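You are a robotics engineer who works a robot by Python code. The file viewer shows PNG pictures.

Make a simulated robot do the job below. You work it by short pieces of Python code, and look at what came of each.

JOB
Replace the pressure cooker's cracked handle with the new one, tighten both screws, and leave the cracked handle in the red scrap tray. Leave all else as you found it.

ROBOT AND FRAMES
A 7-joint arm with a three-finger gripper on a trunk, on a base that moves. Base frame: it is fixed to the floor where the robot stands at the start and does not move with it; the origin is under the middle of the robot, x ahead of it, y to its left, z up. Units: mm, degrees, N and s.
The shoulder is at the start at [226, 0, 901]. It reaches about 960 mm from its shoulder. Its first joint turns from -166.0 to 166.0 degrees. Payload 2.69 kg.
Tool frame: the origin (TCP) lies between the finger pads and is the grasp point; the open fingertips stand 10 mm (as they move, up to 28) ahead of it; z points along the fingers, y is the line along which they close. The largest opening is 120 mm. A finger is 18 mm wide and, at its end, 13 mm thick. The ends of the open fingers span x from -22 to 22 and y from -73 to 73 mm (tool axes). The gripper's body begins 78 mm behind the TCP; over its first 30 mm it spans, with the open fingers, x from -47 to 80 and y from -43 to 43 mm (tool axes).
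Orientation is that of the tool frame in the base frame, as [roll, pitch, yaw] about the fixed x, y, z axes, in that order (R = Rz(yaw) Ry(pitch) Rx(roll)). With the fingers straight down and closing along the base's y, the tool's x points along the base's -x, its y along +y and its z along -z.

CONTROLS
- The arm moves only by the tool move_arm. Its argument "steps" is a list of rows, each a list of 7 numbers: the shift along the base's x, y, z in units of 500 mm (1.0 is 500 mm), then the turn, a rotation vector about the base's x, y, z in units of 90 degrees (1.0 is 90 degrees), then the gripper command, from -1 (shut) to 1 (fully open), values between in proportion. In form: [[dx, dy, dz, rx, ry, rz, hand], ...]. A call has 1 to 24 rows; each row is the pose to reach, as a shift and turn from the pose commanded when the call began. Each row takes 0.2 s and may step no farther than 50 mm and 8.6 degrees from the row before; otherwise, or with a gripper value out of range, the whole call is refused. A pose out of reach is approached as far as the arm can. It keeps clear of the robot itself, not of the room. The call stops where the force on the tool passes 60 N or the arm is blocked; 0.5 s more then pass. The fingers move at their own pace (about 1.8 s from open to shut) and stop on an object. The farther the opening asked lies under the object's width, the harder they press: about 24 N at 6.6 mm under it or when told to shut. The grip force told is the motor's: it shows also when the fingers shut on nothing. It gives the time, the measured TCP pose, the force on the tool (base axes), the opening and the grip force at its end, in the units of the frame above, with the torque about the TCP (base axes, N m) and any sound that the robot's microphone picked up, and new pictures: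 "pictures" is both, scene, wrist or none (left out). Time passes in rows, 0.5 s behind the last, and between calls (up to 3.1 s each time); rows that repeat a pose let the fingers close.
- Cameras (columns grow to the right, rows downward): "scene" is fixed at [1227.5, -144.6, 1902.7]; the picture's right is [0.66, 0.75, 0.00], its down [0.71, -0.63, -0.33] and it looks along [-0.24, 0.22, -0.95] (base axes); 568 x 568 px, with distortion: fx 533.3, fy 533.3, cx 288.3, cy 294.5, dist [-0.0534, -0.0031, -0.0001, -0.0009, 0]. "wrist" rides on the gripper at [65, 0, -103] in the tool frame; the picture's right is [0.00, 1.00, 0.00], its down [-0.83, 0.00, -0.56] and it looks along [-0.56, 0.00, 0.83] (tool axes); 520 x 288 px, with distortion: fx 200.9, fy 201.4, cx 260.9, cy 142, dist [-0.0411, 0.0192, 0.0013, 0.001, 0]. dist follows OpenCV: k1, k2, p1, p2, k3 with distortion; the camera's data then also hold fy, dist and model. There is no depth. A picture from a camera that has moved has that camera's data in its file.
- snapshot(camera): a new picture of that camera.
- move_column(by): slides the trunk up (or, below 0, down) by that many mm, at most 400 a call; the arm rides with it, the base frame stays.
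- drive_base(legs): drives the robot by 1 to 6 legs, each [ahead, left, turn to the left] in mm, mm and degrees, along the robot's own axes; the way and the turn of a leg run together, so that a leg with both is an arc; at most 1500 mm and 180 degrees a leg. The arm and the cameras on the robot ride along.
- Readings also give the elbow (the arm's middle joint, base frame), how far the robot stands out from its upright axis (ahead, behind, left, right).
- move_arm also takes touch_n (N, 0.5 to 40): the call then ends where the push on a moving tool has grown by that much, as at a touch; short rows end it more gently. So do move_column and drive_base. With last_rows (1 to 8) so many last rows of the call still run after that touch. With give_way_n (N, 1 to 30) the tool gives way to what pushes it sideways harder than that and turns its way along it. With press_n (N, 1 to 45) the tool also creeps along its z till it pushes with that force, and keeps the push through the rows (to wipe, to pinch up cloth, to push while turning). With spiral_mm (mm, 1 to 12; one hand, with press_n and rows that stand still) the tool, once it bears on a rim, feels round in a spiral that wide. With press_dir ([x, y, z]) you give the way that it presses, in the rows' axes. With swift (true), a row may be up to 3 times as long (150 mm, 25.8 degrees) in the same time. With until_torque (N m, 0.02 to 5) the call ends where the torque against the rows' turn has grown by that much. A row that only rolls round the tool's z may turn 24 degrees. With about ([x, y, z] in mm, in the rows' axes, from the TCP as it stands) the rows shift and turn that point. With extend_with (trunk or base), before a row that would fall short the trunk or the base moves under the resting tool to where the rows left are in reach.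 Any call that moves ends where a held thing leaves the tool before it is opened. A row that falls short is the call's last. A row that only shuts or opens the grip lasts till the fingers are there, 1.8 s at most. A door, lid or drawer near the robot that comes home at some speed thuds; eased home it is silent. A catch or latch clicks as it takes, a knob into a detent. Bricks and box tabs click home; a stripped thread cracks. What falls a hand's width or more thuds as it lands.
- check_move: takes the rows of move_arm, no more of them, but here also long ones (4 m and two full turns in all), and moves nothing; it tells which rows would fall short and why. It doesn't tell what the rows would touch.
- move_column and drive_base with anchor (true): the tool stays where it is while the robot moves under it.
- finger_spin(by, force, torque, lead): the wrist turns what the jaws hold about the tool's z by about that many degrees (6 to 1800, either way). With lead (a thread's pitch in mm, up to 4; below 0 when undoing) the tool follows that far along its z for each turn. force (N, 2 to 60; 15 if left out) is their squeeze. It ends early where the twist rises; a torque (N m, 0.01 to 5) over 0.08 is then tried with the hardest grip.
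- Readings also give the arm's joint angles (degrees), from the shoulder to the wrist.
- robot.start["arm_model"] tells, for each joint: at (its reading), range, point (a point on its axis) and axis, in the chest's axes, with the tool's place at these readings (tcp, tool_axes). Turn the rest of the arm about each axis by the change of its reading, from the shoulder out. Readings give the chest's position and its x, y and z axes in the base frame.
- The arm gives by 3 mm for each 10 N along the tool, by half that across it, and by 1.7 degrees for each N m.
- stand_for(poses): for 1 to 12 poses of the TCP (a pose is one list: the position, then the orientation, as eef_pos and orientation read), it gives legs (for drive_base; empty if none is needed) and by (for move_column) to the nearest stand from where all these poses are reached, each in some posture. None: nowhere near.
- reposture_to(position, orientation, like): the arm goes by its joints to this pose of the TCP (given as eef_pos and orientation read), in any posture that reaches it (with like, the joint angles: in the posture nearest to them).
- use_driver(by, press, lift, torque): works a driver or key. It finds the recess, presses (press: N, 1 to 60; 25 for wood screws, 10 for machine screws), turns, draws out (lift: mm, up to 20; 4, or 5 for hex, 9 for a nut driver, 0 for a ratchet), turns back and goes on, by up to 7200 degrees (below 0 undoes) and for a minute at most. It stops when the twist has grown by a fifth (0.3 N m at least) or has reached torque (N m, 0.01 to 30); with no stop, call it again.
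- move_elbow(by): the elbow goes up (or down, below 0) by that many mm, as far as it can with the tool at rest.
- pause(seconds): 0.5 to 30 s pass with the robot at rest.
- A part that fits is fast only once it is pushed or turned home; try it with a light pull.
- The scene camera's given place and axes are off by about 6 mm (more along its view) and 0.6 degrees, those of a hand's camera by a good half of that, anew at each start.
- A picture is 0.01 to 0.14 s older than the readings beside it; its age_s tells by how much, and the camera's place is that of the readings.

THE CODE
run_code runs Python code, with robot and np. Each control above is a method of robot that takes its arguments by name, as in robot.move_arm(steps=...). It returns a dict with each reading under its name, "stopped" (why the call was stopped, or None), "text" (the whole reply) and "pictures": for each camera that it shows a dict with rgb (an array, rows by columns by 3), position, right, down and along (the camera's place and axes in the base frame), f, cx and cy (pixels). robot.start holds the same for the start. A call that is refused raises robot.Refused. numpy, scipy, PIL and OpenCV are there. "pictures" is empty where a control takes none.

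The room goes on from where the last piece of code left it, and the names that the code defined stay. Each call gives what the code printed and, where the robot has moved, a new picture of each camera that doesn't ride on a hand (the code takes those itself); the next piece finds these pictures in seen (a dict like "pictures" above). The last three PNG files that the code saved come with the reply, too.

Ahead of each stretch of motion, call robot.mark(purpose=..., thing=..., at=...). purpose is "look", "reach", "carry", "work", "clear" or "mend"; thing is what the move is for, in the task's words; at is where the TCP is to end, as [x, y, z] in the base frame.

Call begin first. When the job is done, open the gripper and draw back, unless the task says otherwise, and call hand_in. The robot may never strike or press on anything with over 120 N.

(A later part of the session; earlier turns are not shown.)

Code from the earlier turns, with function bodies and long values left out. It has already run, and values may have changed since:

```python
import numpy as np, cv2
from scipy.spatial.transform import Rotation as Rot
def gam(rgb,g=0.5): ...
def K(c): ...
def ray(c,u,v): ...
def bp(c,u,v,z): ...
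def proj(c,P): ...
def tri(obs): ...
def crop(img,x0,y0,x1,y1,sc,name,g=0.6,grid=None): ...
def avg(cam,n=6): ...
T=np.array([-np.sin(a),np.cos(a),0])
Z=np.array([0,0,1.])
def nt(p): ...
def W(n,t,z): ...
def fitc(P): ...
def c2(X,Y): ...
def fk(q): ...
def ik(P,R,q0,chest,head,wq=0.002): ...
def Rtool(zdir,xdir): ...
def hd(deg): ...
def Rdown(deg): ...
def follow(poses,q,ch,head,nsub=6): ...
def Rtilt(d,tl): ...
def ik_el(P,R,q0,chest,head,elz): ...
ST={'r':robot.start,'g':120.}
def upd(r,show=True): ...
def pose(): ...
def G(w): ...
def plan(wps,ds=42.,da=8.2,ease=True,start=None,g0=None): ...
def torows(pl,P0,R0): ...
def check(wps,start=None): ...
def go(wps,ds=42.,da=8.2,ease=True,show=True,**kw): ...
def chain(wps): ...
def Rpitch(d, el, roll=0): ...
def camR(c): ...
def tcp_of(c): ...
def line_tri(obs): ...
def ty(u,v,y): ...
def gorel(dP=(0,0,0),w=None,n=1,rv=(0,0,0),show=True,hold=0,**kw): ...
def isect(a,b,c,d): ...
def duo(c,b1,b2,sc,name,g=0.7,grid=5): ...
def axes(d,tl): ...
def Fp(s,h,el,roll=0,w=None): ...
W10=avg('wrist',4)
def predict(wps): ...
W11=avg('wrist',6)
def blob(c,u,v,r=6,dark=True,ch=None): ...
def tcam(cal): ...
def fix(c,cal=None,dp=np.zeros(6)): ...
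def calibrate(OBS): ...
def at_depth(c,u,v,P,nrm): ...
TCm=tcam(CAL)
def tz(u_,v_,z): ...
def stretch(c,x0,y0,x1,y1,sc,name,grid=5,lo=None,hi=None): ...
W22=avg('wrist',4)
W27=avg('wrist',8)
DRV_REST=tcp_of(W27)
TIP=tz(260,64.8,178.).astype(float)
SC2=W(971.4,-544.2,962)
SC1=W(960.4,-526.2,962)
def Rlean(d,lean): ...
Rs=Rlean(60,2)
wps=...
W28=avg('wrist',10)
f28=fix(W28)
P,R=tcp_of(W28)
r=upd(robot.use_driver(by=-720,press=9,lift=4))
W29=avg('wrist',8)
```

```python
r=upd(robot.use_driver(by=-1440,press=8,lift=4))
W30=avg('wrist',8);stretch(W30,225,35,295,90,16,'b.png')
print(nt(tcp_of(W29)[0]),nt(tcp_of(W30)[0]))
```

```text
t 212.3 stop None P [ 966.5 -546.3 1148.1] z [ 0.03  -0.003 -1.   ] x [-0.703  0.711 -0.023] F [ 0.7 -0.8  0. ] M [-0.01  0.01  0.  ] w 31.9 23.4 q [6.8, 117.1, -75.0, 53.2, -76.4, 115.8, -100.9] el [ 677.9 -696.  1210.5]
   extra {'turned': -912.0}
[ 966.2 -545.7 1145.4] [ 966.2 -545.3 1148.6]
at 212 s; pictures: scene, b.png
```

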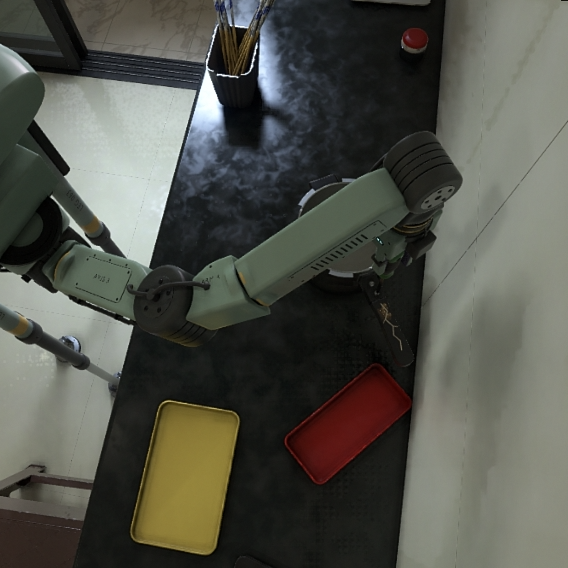

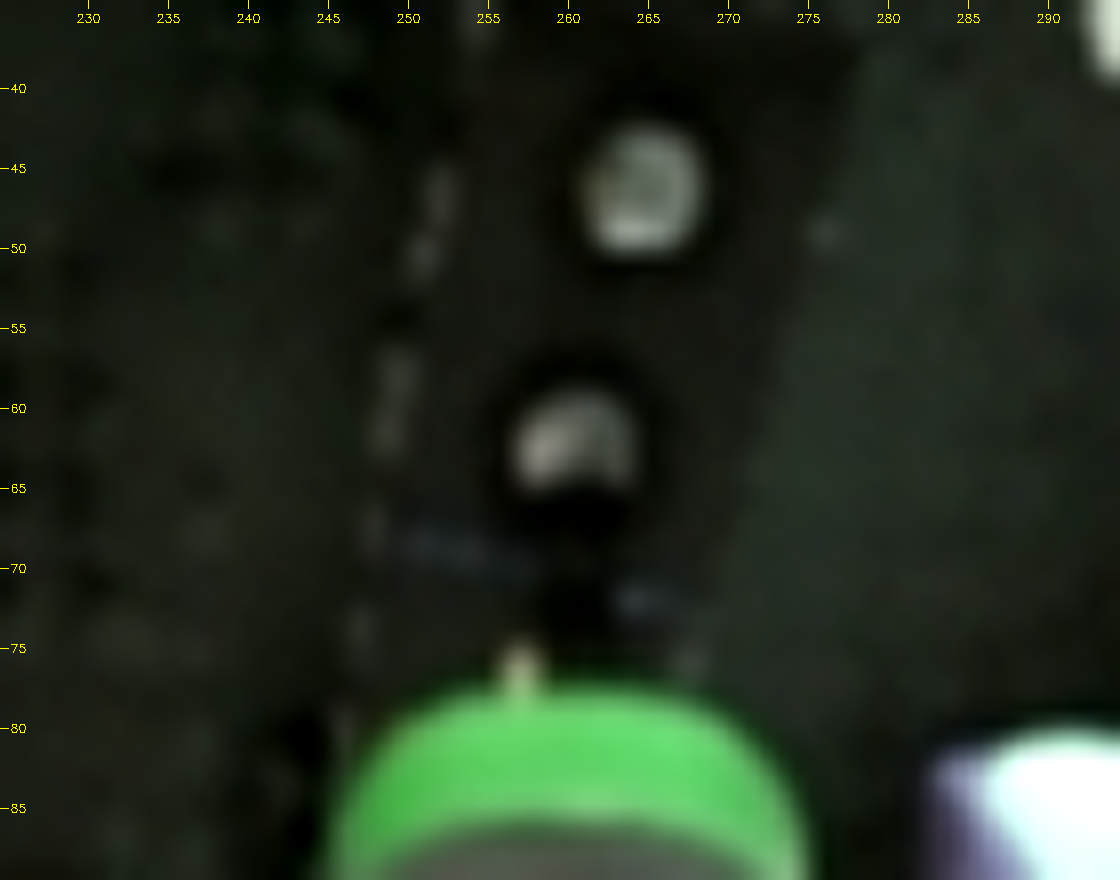

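```python
r=upd(robot.use_driver(by=-1440,press=7,lift=4))
W31=avg('wrist',8);stretch(W31,225,35,295,90,16,'b.png')
print(nt(tcp_of(W31)[0]))
```

```text
t 250.4 stop it comes no further out P [ 966.4 -545.2 1147.8] z [ 0.023  0.001 -1.   ] x [-0.482  0.876 -0.01 ] F [ 0.2 -0.5 -0.6] M [-0.03  0.03  0.01] w 31.9 23.6 q [6.3, 116.9, -74.8, 52.5, -76.8, 116.3, -85.3] el [ 678.2 -695.4 1209. ]
   extra {'turned': -730.0}
[ 966.9 -546.4 1146.8]
at 250 s; pictures: scene, b.png
```

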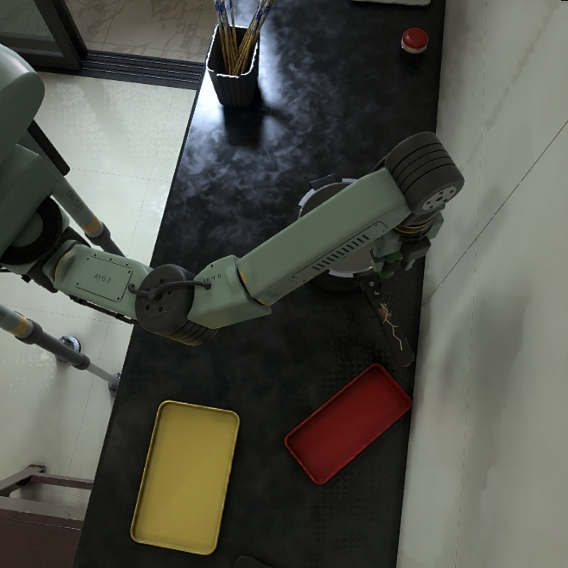

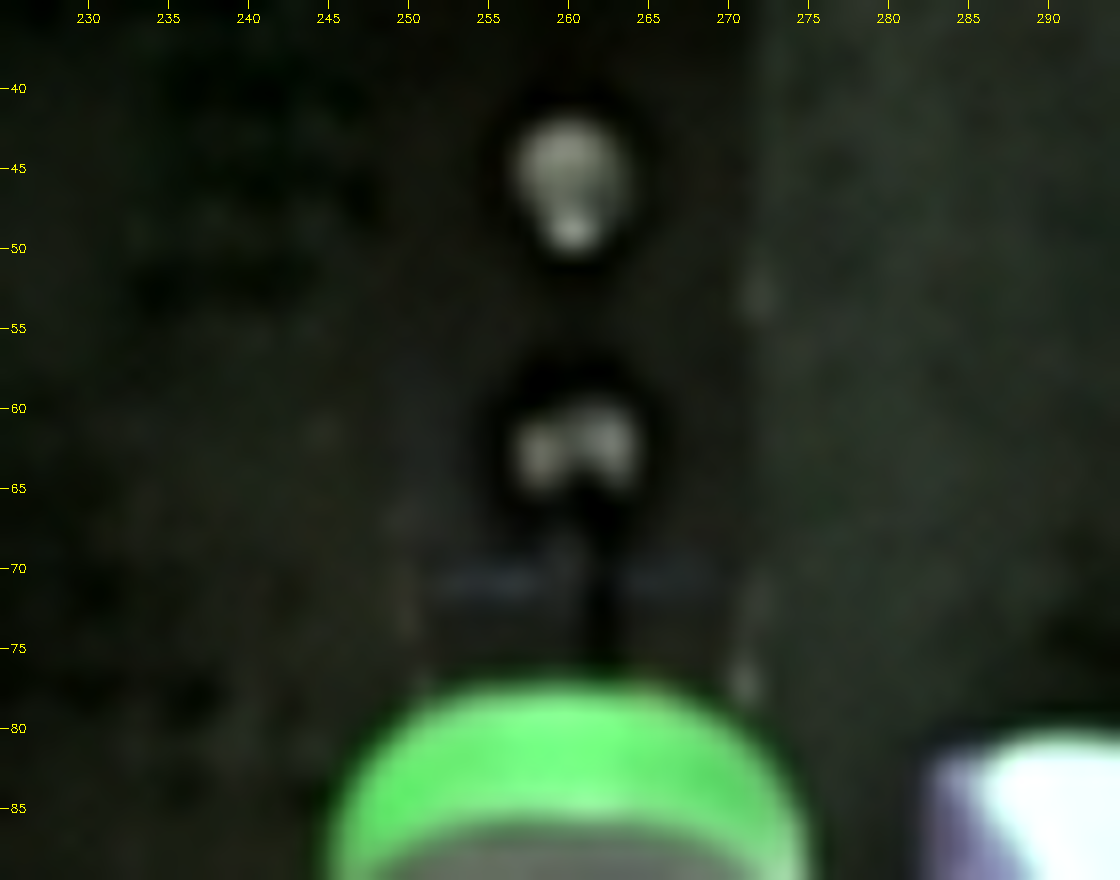

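```python
f31=fix(W31);P,R=tcp_of(W31);Pm,Rm=pose()
TIP=tz(260.4,64.8,178.).astype(float)
s1=bp(f31,260.2,45.7,960);print('s1',nt(s1),'s2',nt(bp(f31,260.6,62.5,963.5)),'tip',nt(P+R@TIP),nt(Pm+Rm@TIP))
Rs=Rlean(50,2)
tipm=Pm+Rm@TIP;d_=s1-(P+R@TIP);d_[2]=0
robot.mark(purpose='reach',thing='inner screw',at=list(tipm+d_-Rs@TIP))
go([(tipm+Z*4+d_*0.3-Rlean(95,2)@TIP,Rlean(95,2),None),(tipm+d_-Z*1.5-Rs@TIP,Rs,None)])
W32=avg('wrist',10);stretch(W32,235,45,295,90,18,'a.png')
```

```text
s1 [ 960.  -526.3  960. ] s2 [ 970.5 -544.3  963.5] tip [ 971.  -546.1  968.8] [ 970.4 -544.9  969.8]
t 252.9 stop None P [ 953.3 -526.1 1144.7] z [ 0.034 -0.003 -0.999] x [0.64  0.768 0.019] F [ 0.4 -0.2 -0.7] M [-0.03 -0.02 -0.01] w 31.9 23.8 q [8.3, 120.7, -80.4, 57.8, -68.5, 111.7, -13.2] el [ 665.4 -699.5 1226.7]
   extra {"joints allow a turn about the tool's z of": [180.0, -160.0]}
at 253 s; pictures: scene, a.png
```

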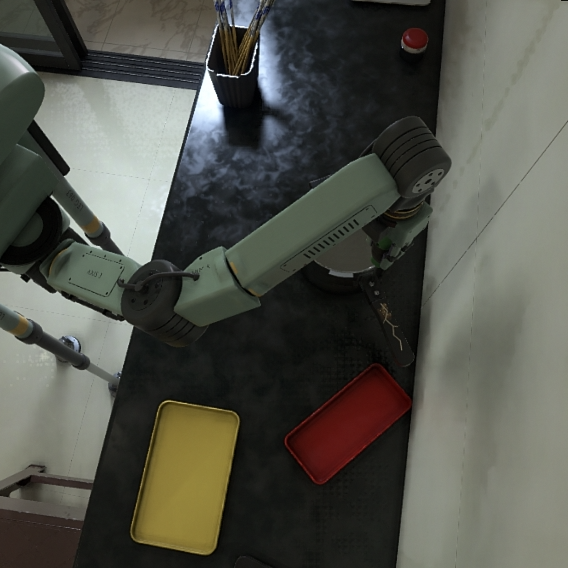

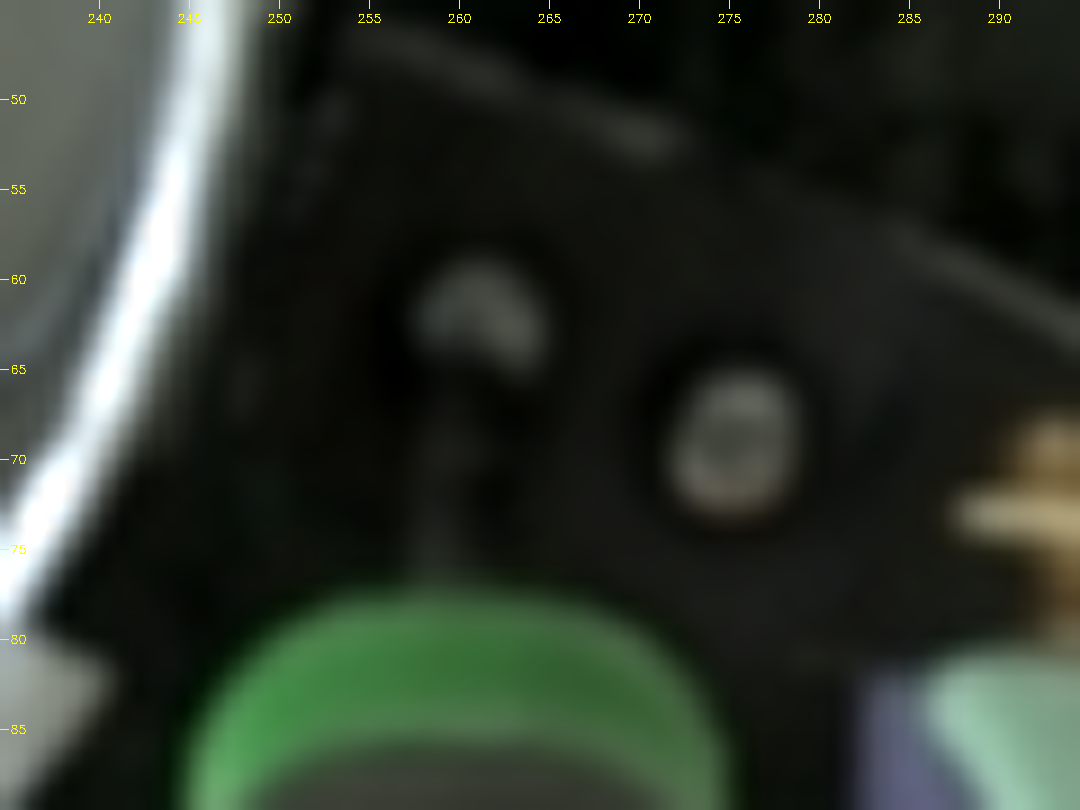

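```python
robot.mark(purpose='work',thing='inner screw',at=list(SC1-Rs@TIP))
r=upd(robot.use_driver(by=-1800,press=9,lift=4))
W33=avg('wrist',6);crop(W33,0,0,520,288,2.6,'a.png',0.6,20)
print(nt(tcp_of(W33)[0]))
```

```text
t 311.1 stop None P [ 954.5 -527.  1144.9] z [ 0.037 -0.002 -0.999] x [-0.979  0.203 -0.037] F [ 0.6  0.1 -0.5] M [-0.    0.01  0.  ] w 31.9 23.8 q [6.9, 115.9, -72.3, 57.6, -77.1, 116.2, -130.0] el [ 678.3 -697.4 1205.6]
   extra {'turned': -745.0}
[ 955.2 -527.2 1145. ]
at 311 s; pictures: scene, a.png
```

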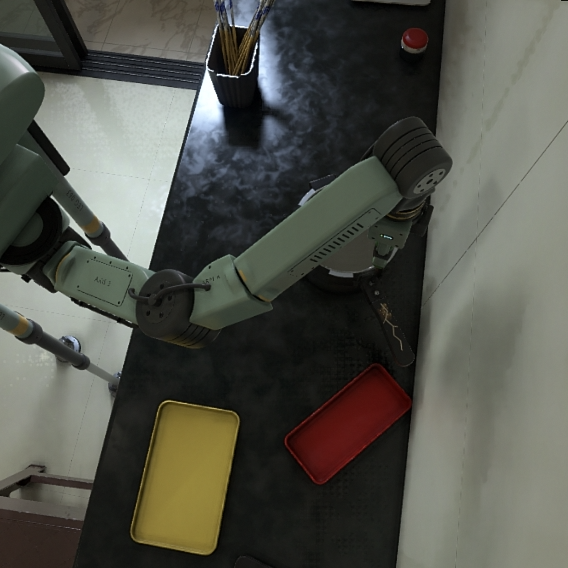

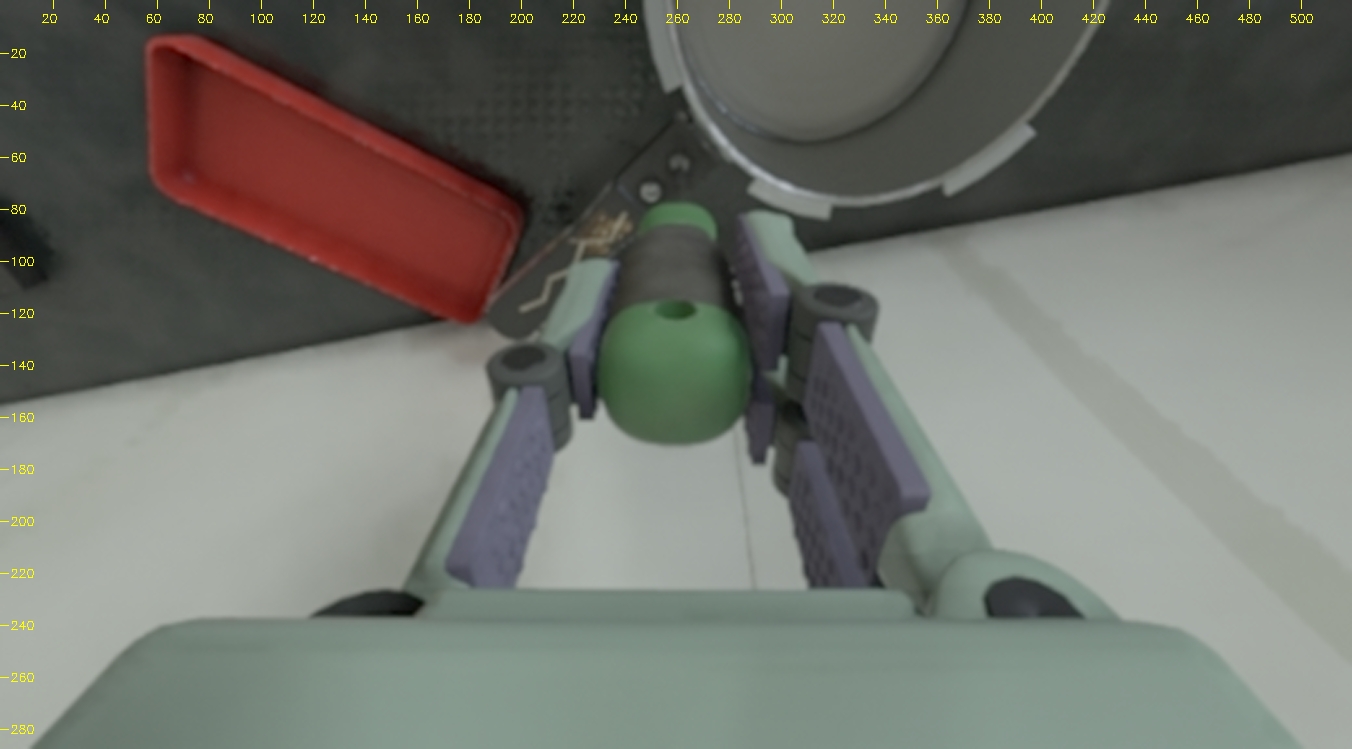

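```python
stretch(W11,445,110,520,200,12,'a.png',10)
stretch(W22,270,0,370,60,12,'b.png',10,lo=2,hi=50)
stretch(W10,455,65,520,145,13,'c.png',10)
```

```text
at 311 s; pictures: a.png, b.png, c.png
```

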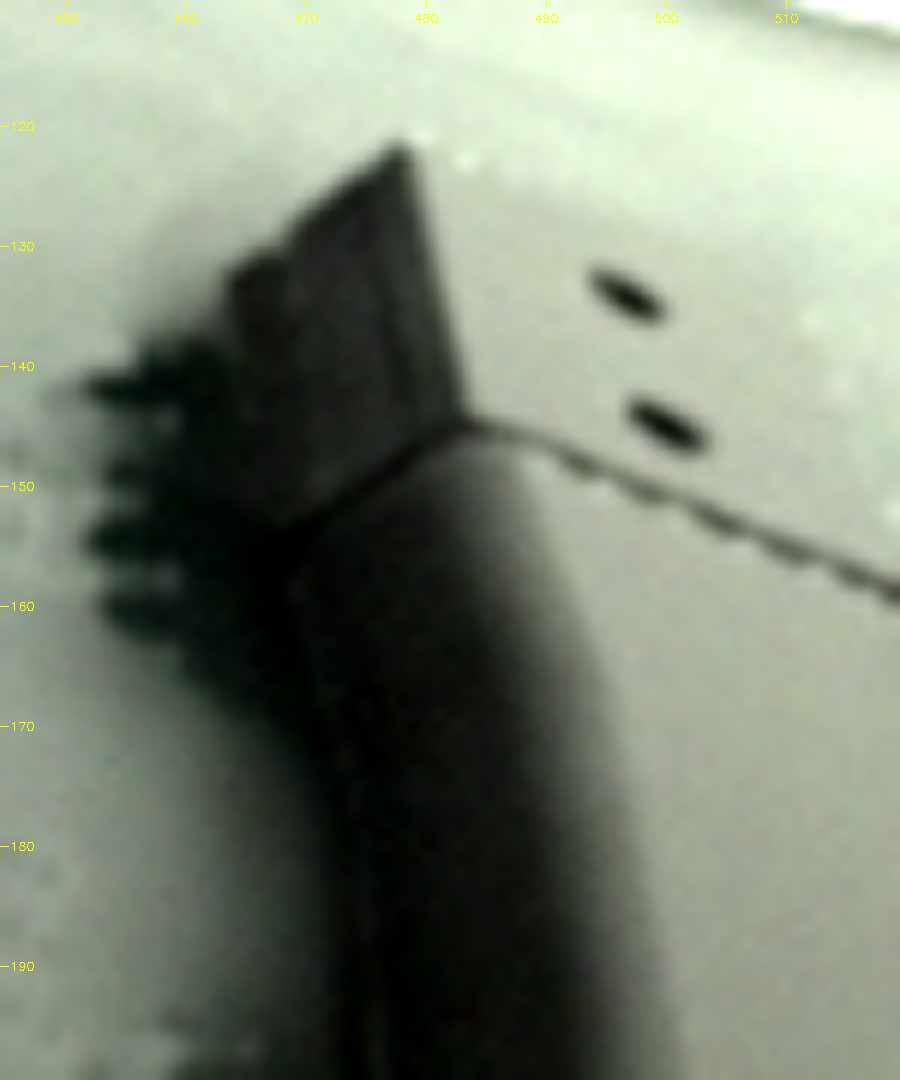

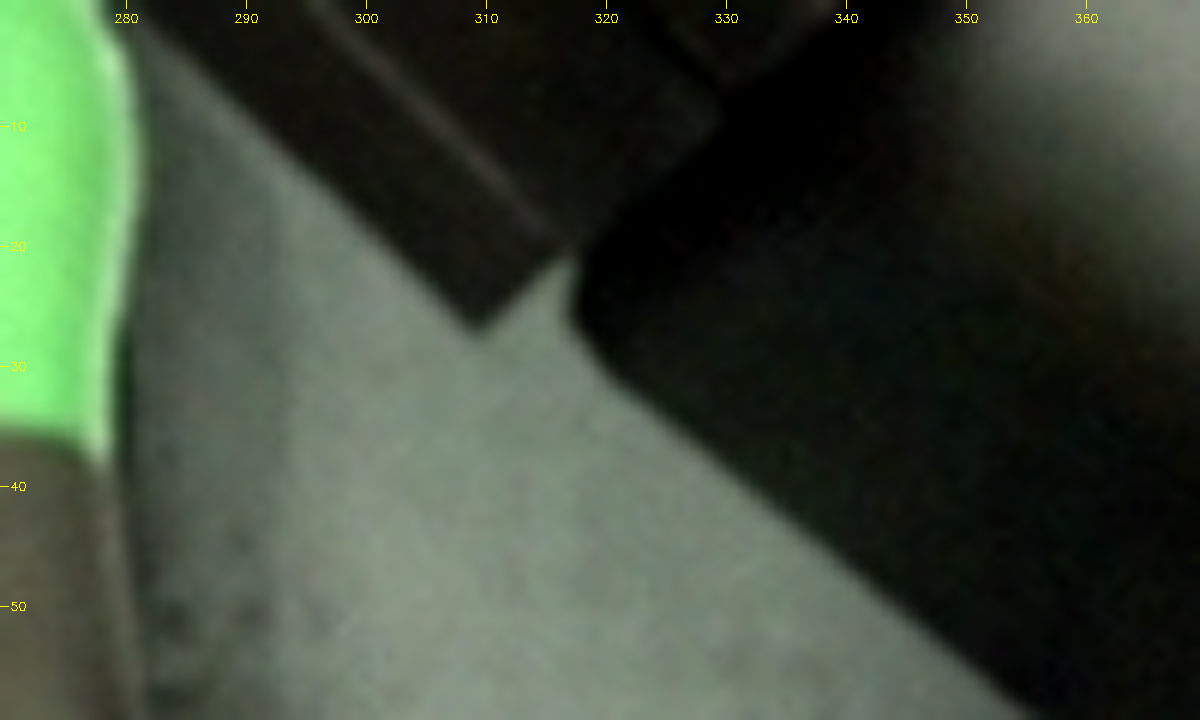

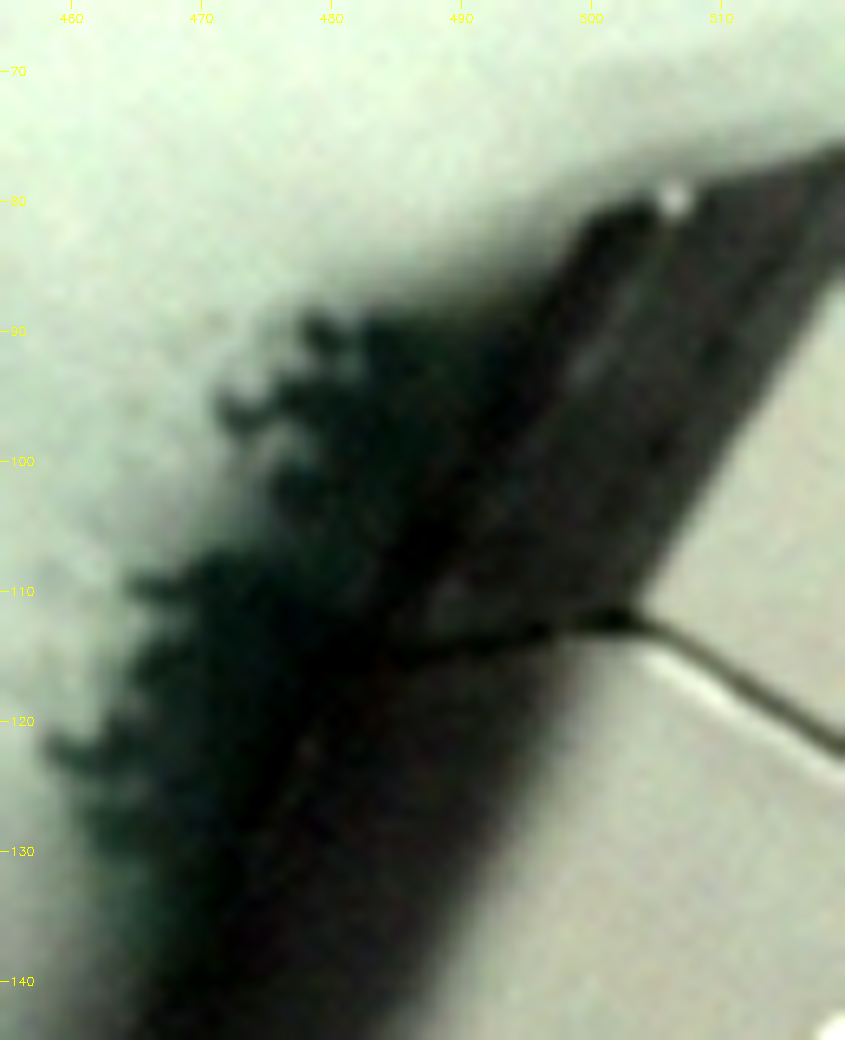

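```python
r=upd(robot.use_driver(by=-1080,press=7,lift=4))
W34=avg('wrist',6);crop(W34,0,0,520,288,2.6,'a.png',0.6,20)
print(nt(tcp_of(W34)[0]))
```

```text
t 363.5 stop None P [ 955.4 -526.9 1146.6] z [ 0.03  -0.002 -1.   ] x [-0.849  0.528 -0.026] F [-0.7 -0.2 -1.1] M [0.01 0.02 0.  ] w 31.9 23.9 q [6.4, 116.8, -73.4, 55.9, -76.1, 116.3, -110.7] el [ 678.8 -692.3 1209. ]
   extra {'turned': -913.0}
[ 956.9 -527.4 1147.2]
at 364 s; pictures: scene, a.png
```

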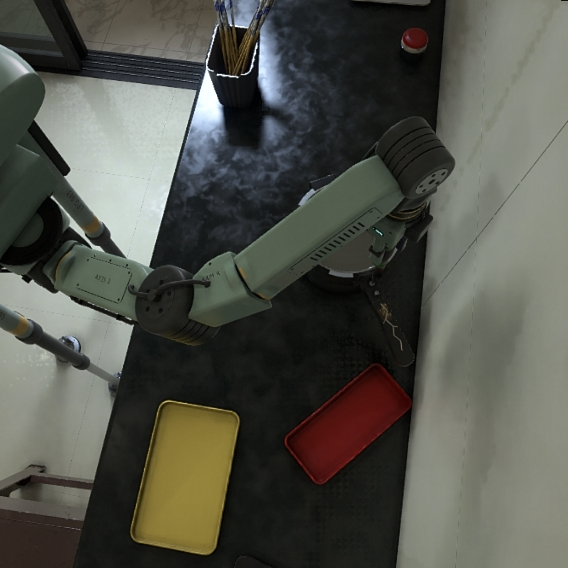

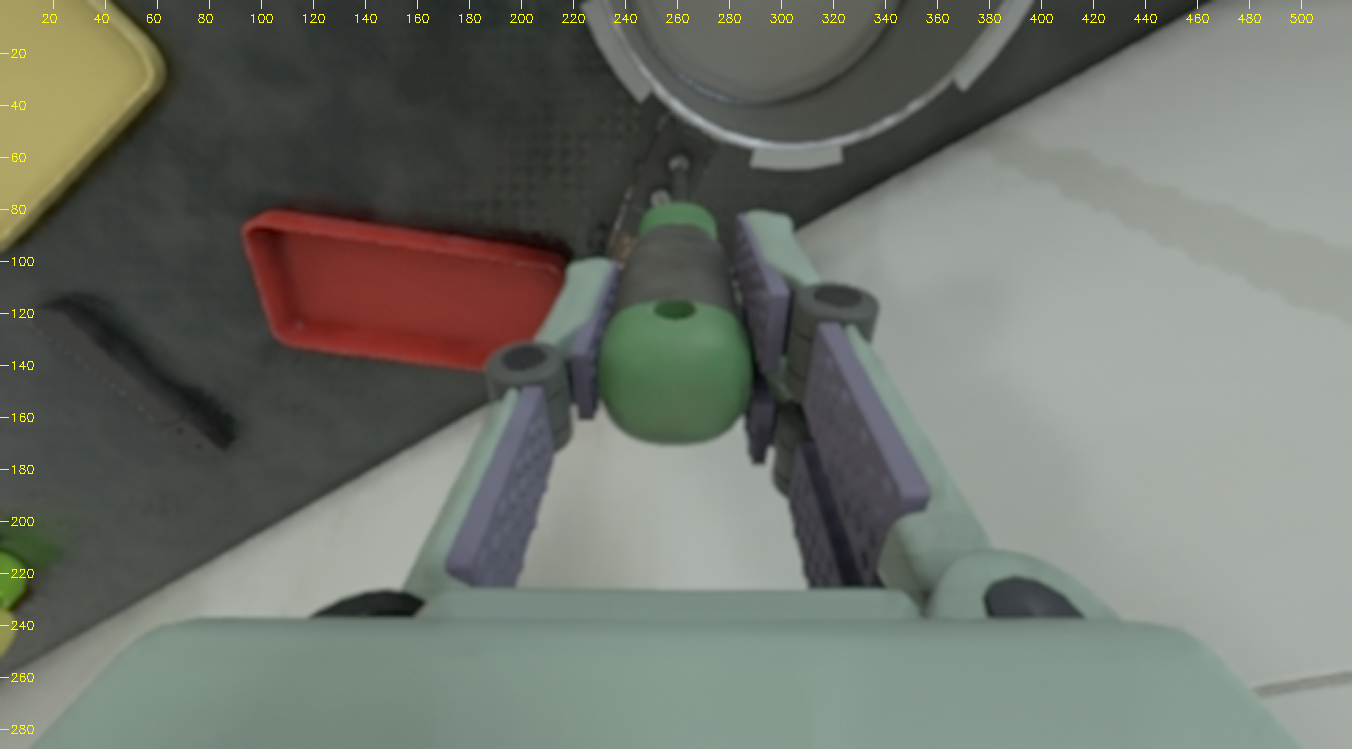

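```python
r=upd(robot.use_driver(by=-900,press=6,lift=4))
W35=avg('wrist',6);crop(W35,0,0,520,288,2.6,'a.png',0.6,20)
print(nt(tcp_of(W35)[0]))
```

```text
t 394.3 stop it comes no further out P [ 952.9 -525.6 1148.5] z [ 0.031 -0.006 -1.   ] x [-0.717  0.697 -0.026] F [-0.4 -0.2 -0.6] M [-0.01 -0.    0.01] w 31.9 24.1 q [6.5, 116.6, -73.4, 56.5, -76.3, 116.3, -98.0] el [ 681.1 -694.6 1208.2]
   extra {'turned': -548.0}
[ 955.  -528.3 1147. ]
at 394 s; pictures: scene, a.png
```

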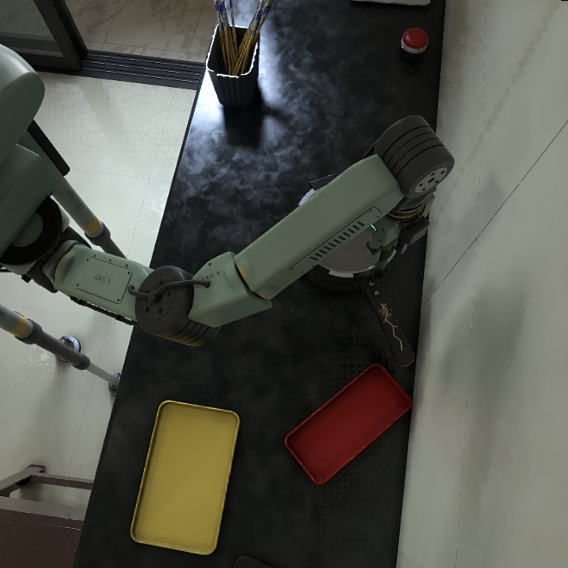

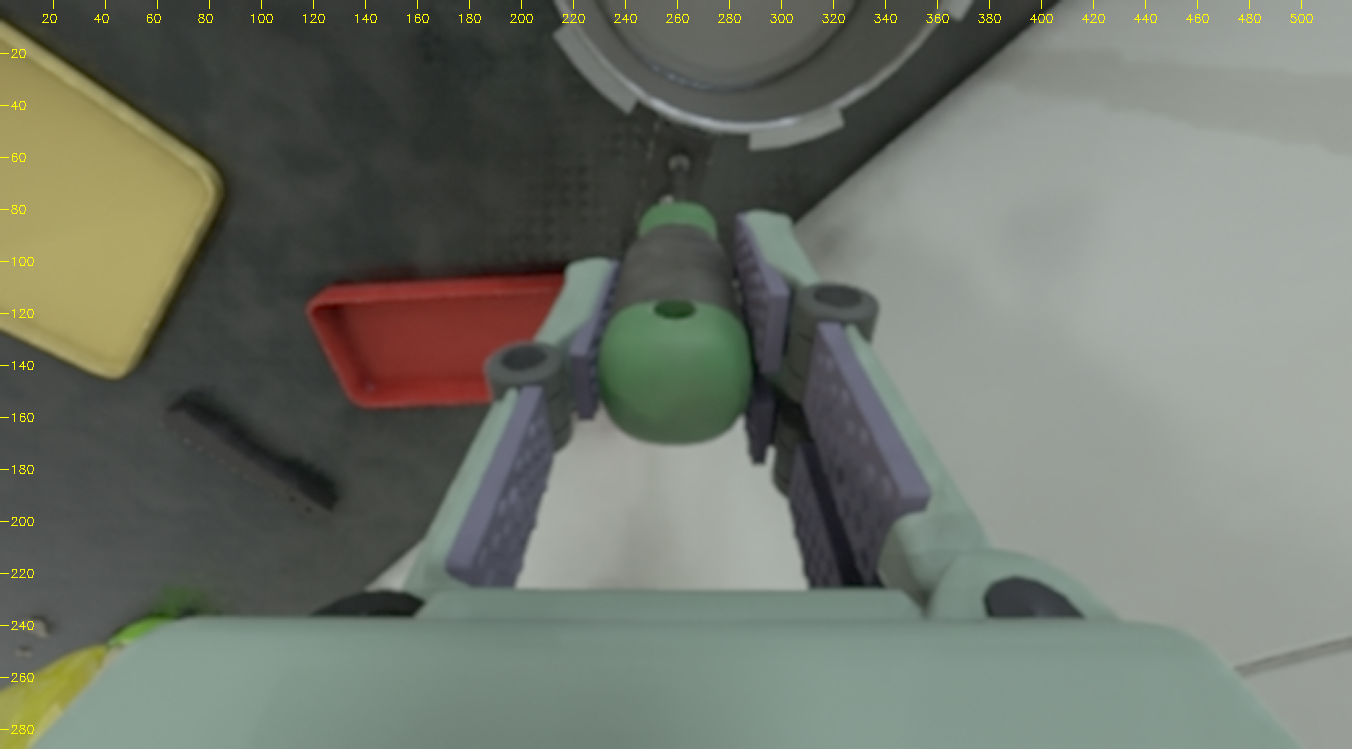

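```python
P,R=pose();Pr,Rr_=DRV_REST
Pr2=Pr-Rr_[:,2]*1.5
wps=[(P+Z*8+W(-4,-3,0),Rlean(130,2.5),None),(W(905,-590,1156),Rlean(100,3),None),(W(865,-700,1148),Rpitch(60,83),None),(W(820,-790,1112),Rpitch(35,64),None),(W(808,-848,1015),Rpitch(19,30,-3),None),(Pr2+Z*35-hd(17)*8,Rpitch(17,16,-5),None),(Pr2+Z*9-hd(17)*2,Rr_,None)]
print(chain(wps))
for p,r_,g in plan(wps): print(nt(p),'tip',nt(p+r_@TIP))
```

```text
every row is in reach
[ 950.  -527.4 1155.6] tip [ 956.9 -527.6  977.8]
[ 942.6 -536.8 1156.5] tip [ 950.5 -536.6  978.6]
[ 931.  -552.6 1156.4] tip [ 939.3 -552.4  978.6]
[ 917.6 -571.5 1156.2] tip [ 926.3 -571.3  978.4]
[ 904.9 -590.1 1156. ] tip [ 914.1 -589.9  978.2]
[ 895.1 -608.7 1155.5] tip [ 903.6 -604.8  977.7]
[ 887.6 -629.5 1154.4] tip [ 895.9 -621.9  976.8]
[ 881.1 -651.7 1152.9] tip [ 889.7 -640.4  975.4]
[ 874.5 -674.5 1150.8] tip [ 883.8 -659.5  973.7]
[ 866.3 -697.  1148.4] tip [ 877.  -678.4  971.7]
[ 855.2 -720.1 1144. ] tip [ 876.9 -693.2  969.4]
[ 842. -745. 1136.] tip [ 876.9 -710.5  964.9]
[ 829.5 -768.7 1125.4] tip [ 878.1 -728.2  959. ]
[ 820.6 -788.3 1113.3] tip [ 883.2 -743.7  952.7]
[ 815.2 -804.5 1099.2] tip [ 897.6 -755.7  949.2]
[ 810.5 -820.4 1081.4] tip [ 912.4 -768.9  944.9]
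[ 807.3 -834.2 1060.1] tip [ 927.  -781.7  939.3]
[ 806.6 -844.2 1035.4] tip [ 942.  -792.3  932.3]
[ 809.2 -848.3 1006. ] tip [ 958.1 -797.9  922.5]
[ 815.8 -845.2  966.3] tip [ 974.1 -794.7  902.2]
[ 823.5 -841.5  926.8] tip [ 987.5 -791.1  879.3]
[ 827.5 -840.3  909.1] tip [ 992.3 -789.6  864.7]
at 394 s; pictures: scene
```

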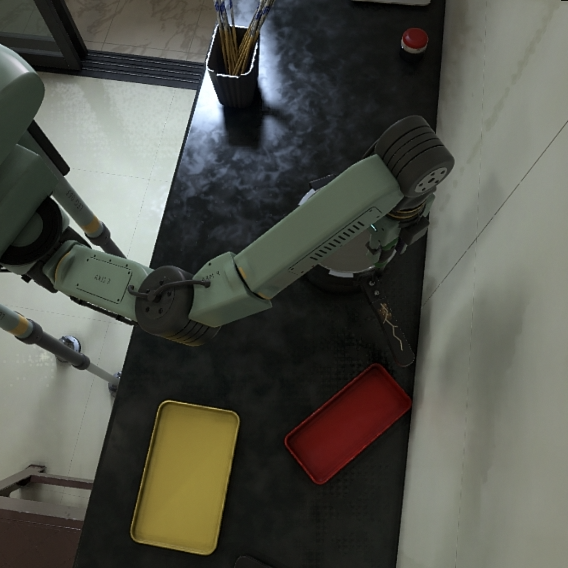

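```python
robot.mark(purpose='carry',thing='screwdriver',at=list(Pr2))
ST['g']=0
go(wps)
W36=avg('wrist',4);crop(W36,150,0,400,185,4.5,'a.png',0.7,10);crop(W27,150,0,400,185,4.5,'b.png',0.7,10)
P,R=tcp_of(W36);print(nt(P),nt(Pr2),np.degrees(Rot.from_matrix(R.T@Rr_).as_rotvec()))
```

```text
t 399.2 stop None P [ 826.8 -844.8  909.8] z [ 0.925  0.283 -0.255] x [0.217 0.159 0.963] F [ 0.1  0.6 -0.5] M [-0.01  0.05 -0.01] w 31.9 23.7 q [96.5, 50.5, -78.8, 123.2, -91.8, 47.8, -31.2] el [ 289.1 -853.7  814. ]
   extra {"joints allow a turn about the tool's z of": [200.0, -140.0]}
[ 828.6 -845.8  909.6] [ 829.4 -839.7  900.1] [ 0.08132558  0.16236128 -0.03206009]
at 399 s; pictures: scene, a.png, b.png
```

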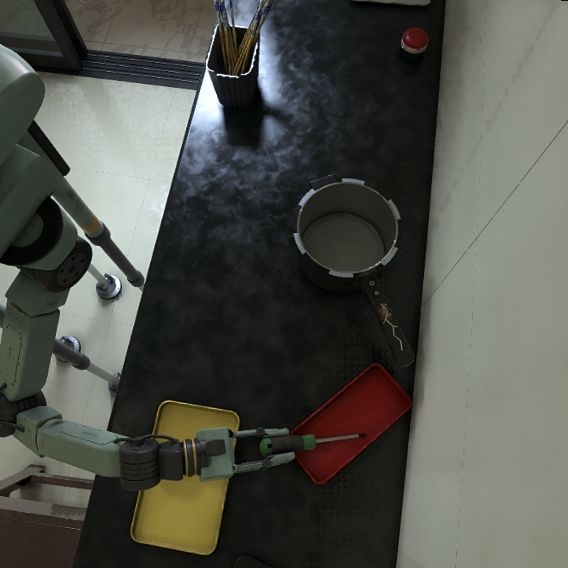

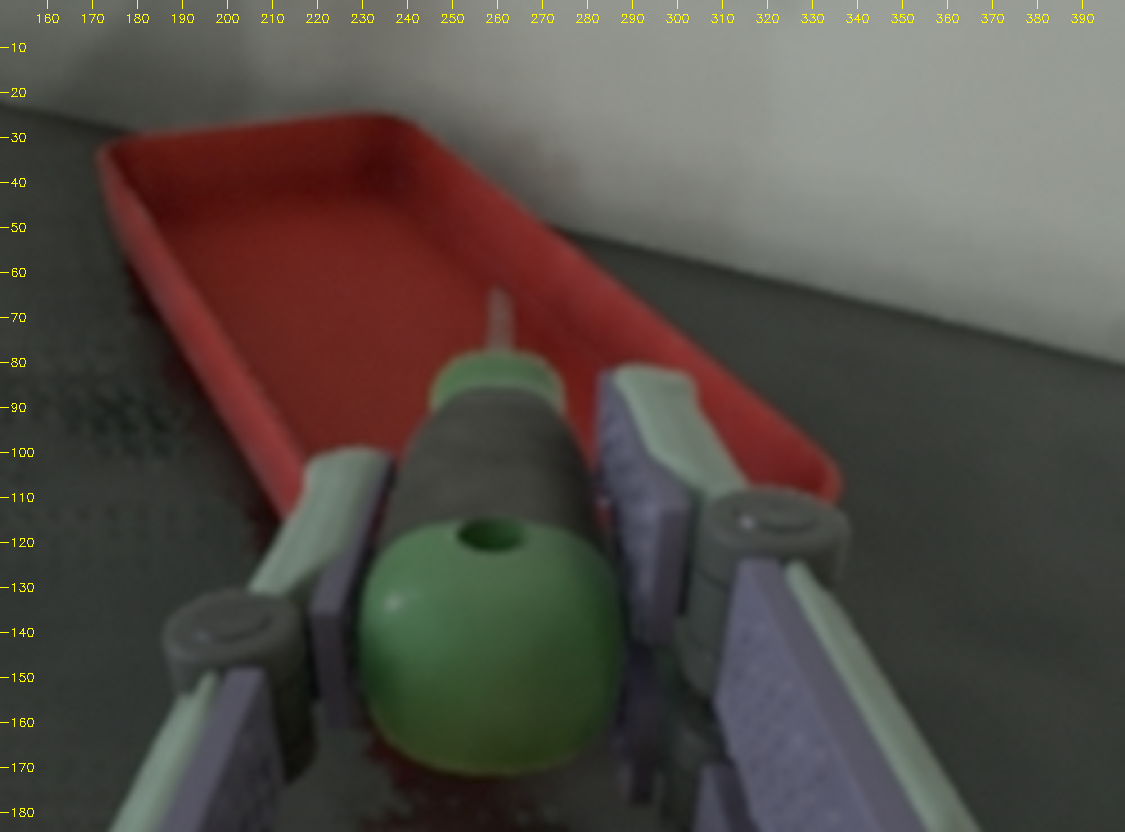

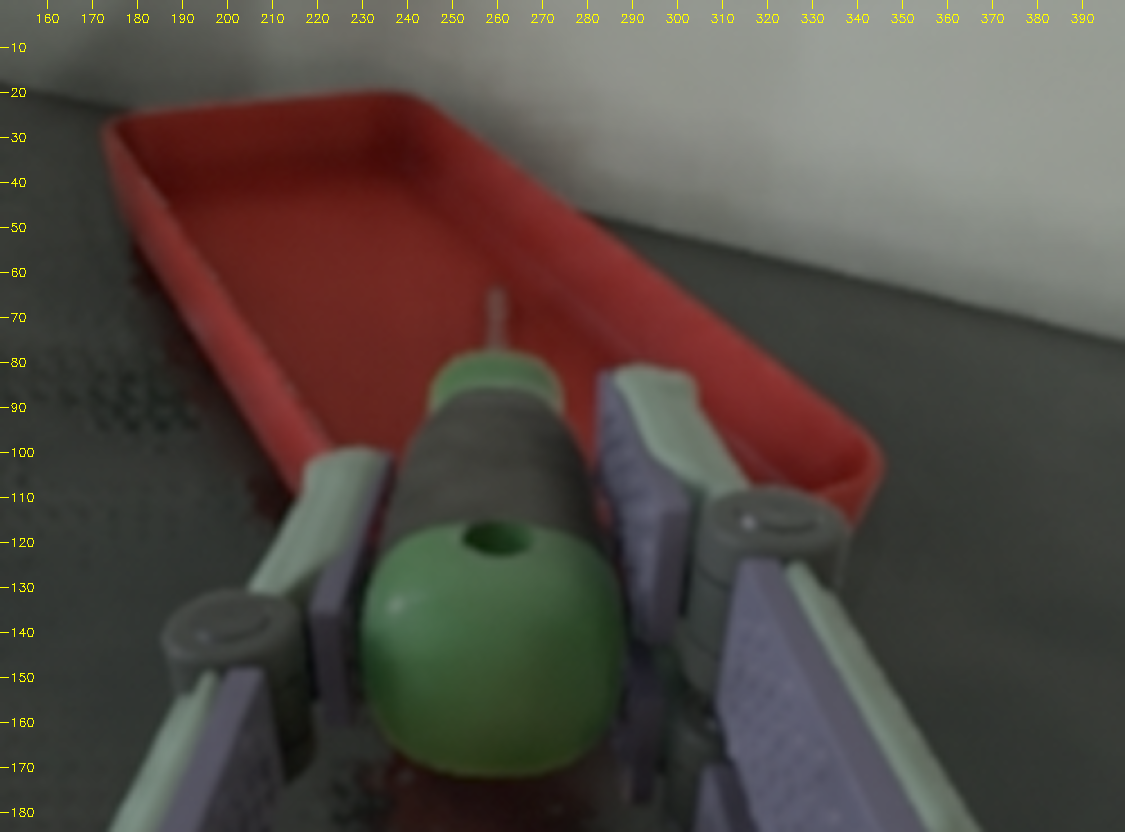

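```python
Pavg=(P+pose()[0])/2;d_=Pr2-Avg if False else Pr2-Pavg
gorel(np.r_[d_[:2],-3],n=1,show=False)
r=gorel(-Z*10,n=5,touch_n=2.0)
print(nt(pose()[0]))
if r['stopped'] and abs(pose()[0][2]-Pr2[2])<3:
    ST['g']=34
    gorel(w=44,n=2,hold=1)
W37=avg('wrist',4);crop(W37,150,0,400,185,4.5,'a.png',0.7,10)
```

```text
t 401.1 stop stopped in row 4: the force on the tool changed by as much as was asked; the commanded pose now lies on the row's line, as far along as the tool got P [ 829.7 -837.9  900.4] z [ 0.926  0.284 -0.248] x [0.21  0.157 0.965] F [-0.9 -0.2 -1. ] M [-0.    0.08  0.03] w 31.9 24.0 q [96.9, 49.3, -80.4, 123.7, -93.3, 47.0, -31.3] el [ 290.8 -849.4  809.5]
   extra {"joints allow a turn about the tool's z of": [200.0, -140.0], 'stopped in row 4': "the force on the tool changed by as much as was asked; the commanded pose now lies on the row's line, as far along as the tool got"}
[ 829.7 -837.9  900.4]
t 402.3 stop None P [ 830.5 -835.3  901.6] z [ 0.926  0.286 -0.248] x [0.21  0.157 0.965] F [-0.3  0.3 -0.3] M [ 0.02  0.02 -0.02] w 44.4 0.1 q [96.7, 49.5, -80.2, 123.7, -93.3, 47.1, -31.1] el [ 287.2 -849.6  808.4]
   extra {'mean force': [-0.06, -0.09, 0.02], "joints allow a turn about the tool's z of": [200.0, -140.0]}
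at 402 s; pictures: scene, a.png
```

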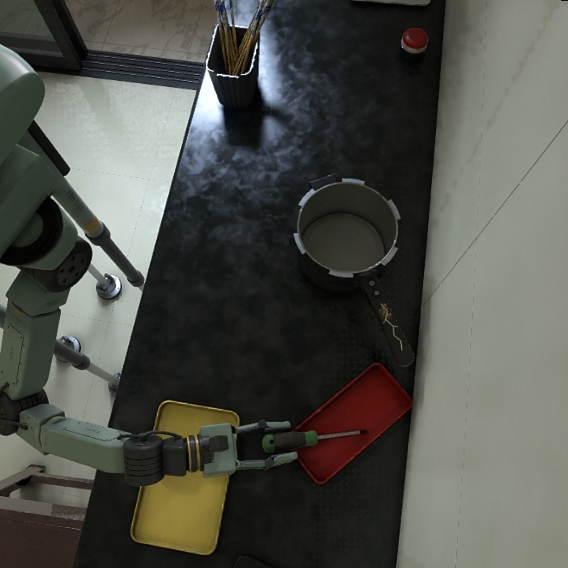

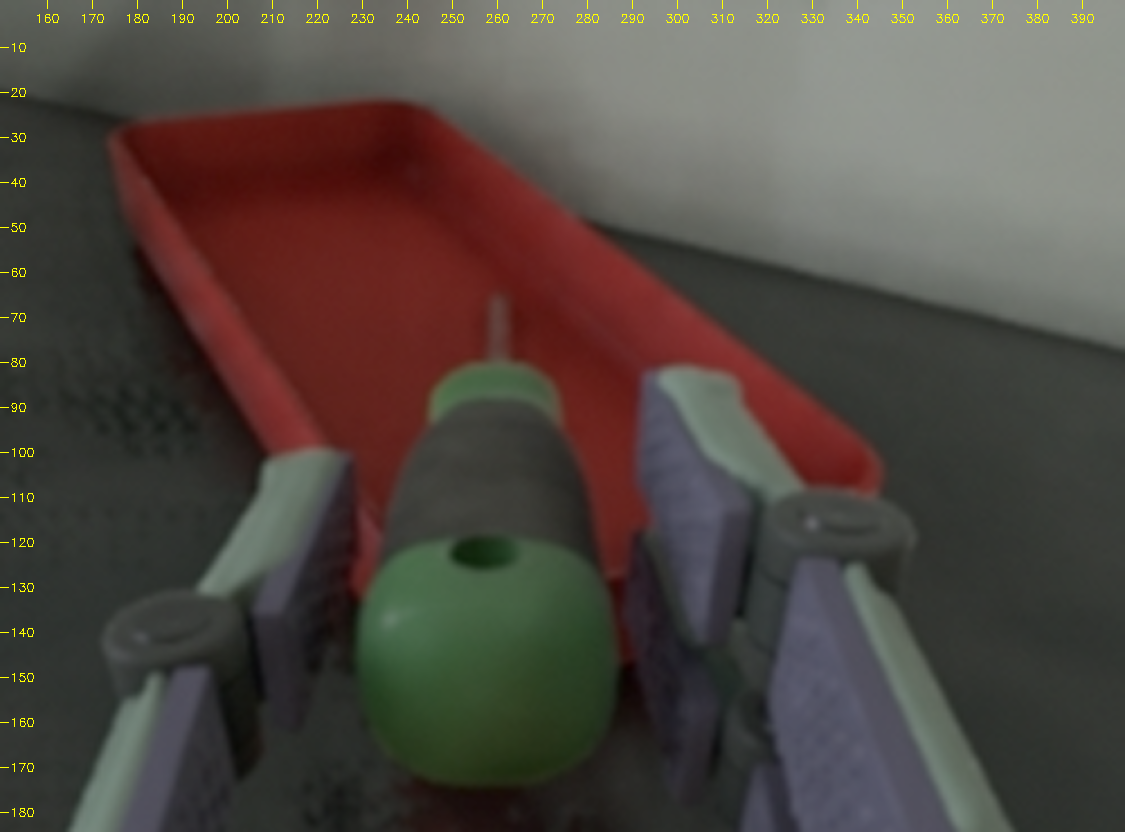

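```python
DRV_OPEN=(tcp_of(W37)[0],tcp_of(W37)[1])
P,R=pose()
hdir=-59.6;S1p=W(960,-526.3,0)
Gh=S1p+hd(hdir)*55
Rh=Rpitch(hdir,90)
wps=[(P-R[:,2]*45+Z*6,R,46),(P-R[:,2]*70+Z*50,Rpitch(12,25,-3),46),(W(830,-780,1030),Rpitch(-20,65),46),(Gh+W(-40,-45,1045),Rpitch(-52,88),46),(Gh+Z*1015,Rh,46)]
print(chain(wps+[(Gh+Z*970,Rh),(Gh+Z*970+hd(hdir)*50,Rh),(W(780,-650,890),Rh)]))
robot.mark(purpose='clear',thing='screwdriver',at=list(wps[0][0]))
pl=plan(wps)
for p,r_,g in pl: print(nt(p),'F',nt(p+r_@[0,0,28]))
```

```text
every row is in reach
[ 809.5 -841.8  907.1] F [ 835.4 -833.8  900.2]
[ 780.1 -850.9  930.5] F [ 805.9 -843.6  922.3]
[ 766.1 -855.2  965.7] F [ 791.1 -849.7  954.4]
[ 767.3 -853.5  981.9] F [ 791.3 -849.9  967.9]
[ 773.  -847.1  994.9] F [ 795.5 -845.4  978.4]
[ 782.  -836.9 1005.6] F [ 802.7 -836.8  986.7]
[ 793.5 -823.6 1014.2] F [ 812.  -825.   993.2]
[ 806.7 -808.1 1021.3] F [ 822.6 -810.7  998.4]
[ 820.9 -791.2 1026.9] F [ 833.9 -794.7 1002.4]
[ 835.8 -772.6 1031.7] F [ 846.1 -776.7 1005.9]
[ 856.1 -744.8 1036.1] F [ 864.2 -748.6 1009.6]
[ 879.7 -711.3 1039.8] F [ 885.7 -714.6 1012.7]
[ 903.6 -677.7 1042.6] F [ 907.7 -680.3 1015. ]
[ 927.9 -644.4 1044.4] F [ 930.1 -646.1 1016.6]
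[ 953.1 -612.3 1044.1] F [ 953.7 -613.  1016.1]
[ 977.4 -584.9 1025.5] F [ 977.5 -585.1  997.5]
[ 987.8 -573.7 1015. ] F [ 987.8 -573.7  987. ]
at 402 s; pictures: scene
```

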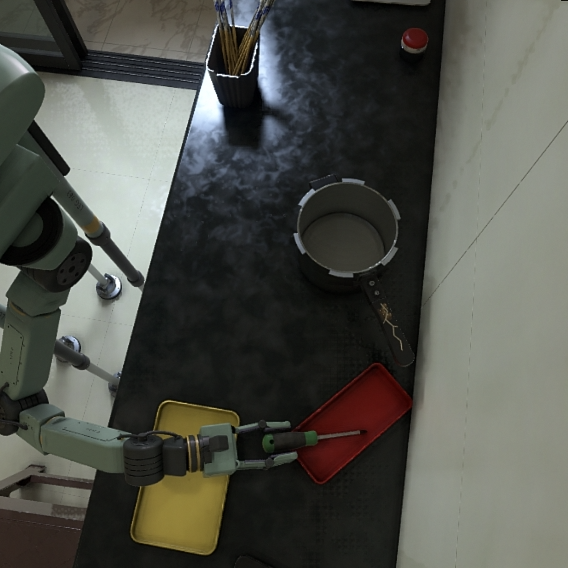

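```python
robot.mark(purpose='reach',thing='cracked handle',at=list(Gh+Z*970))
go(wps)
W38=avg('wrist',10);crop(W38,0,0,520,288,2.6,'a.png',0.55,20);crop(W38,210,95,320,190,11,'b.png',0.55,10)
```

```text
t 406.3 stop None P [ 986.9 -574.5 1015. ] z [-0.002  0.001 -1.   ] x [ 0.509 -0.861 -0.002] F [-0.1 -0.9 -0.1] M [-0.01 -0.01  0.04] w 45.8 0.1 q [14.4, 112.6, -89.3, 65.4, -69.6, 99.9, 93.1] el [ 674.2 -739.9 1174.3]
   extra {"joints allow a turn about the tool's z of": [80.0, -260.0]}
at 406 s; pictures: scene, a.png, b.png
```

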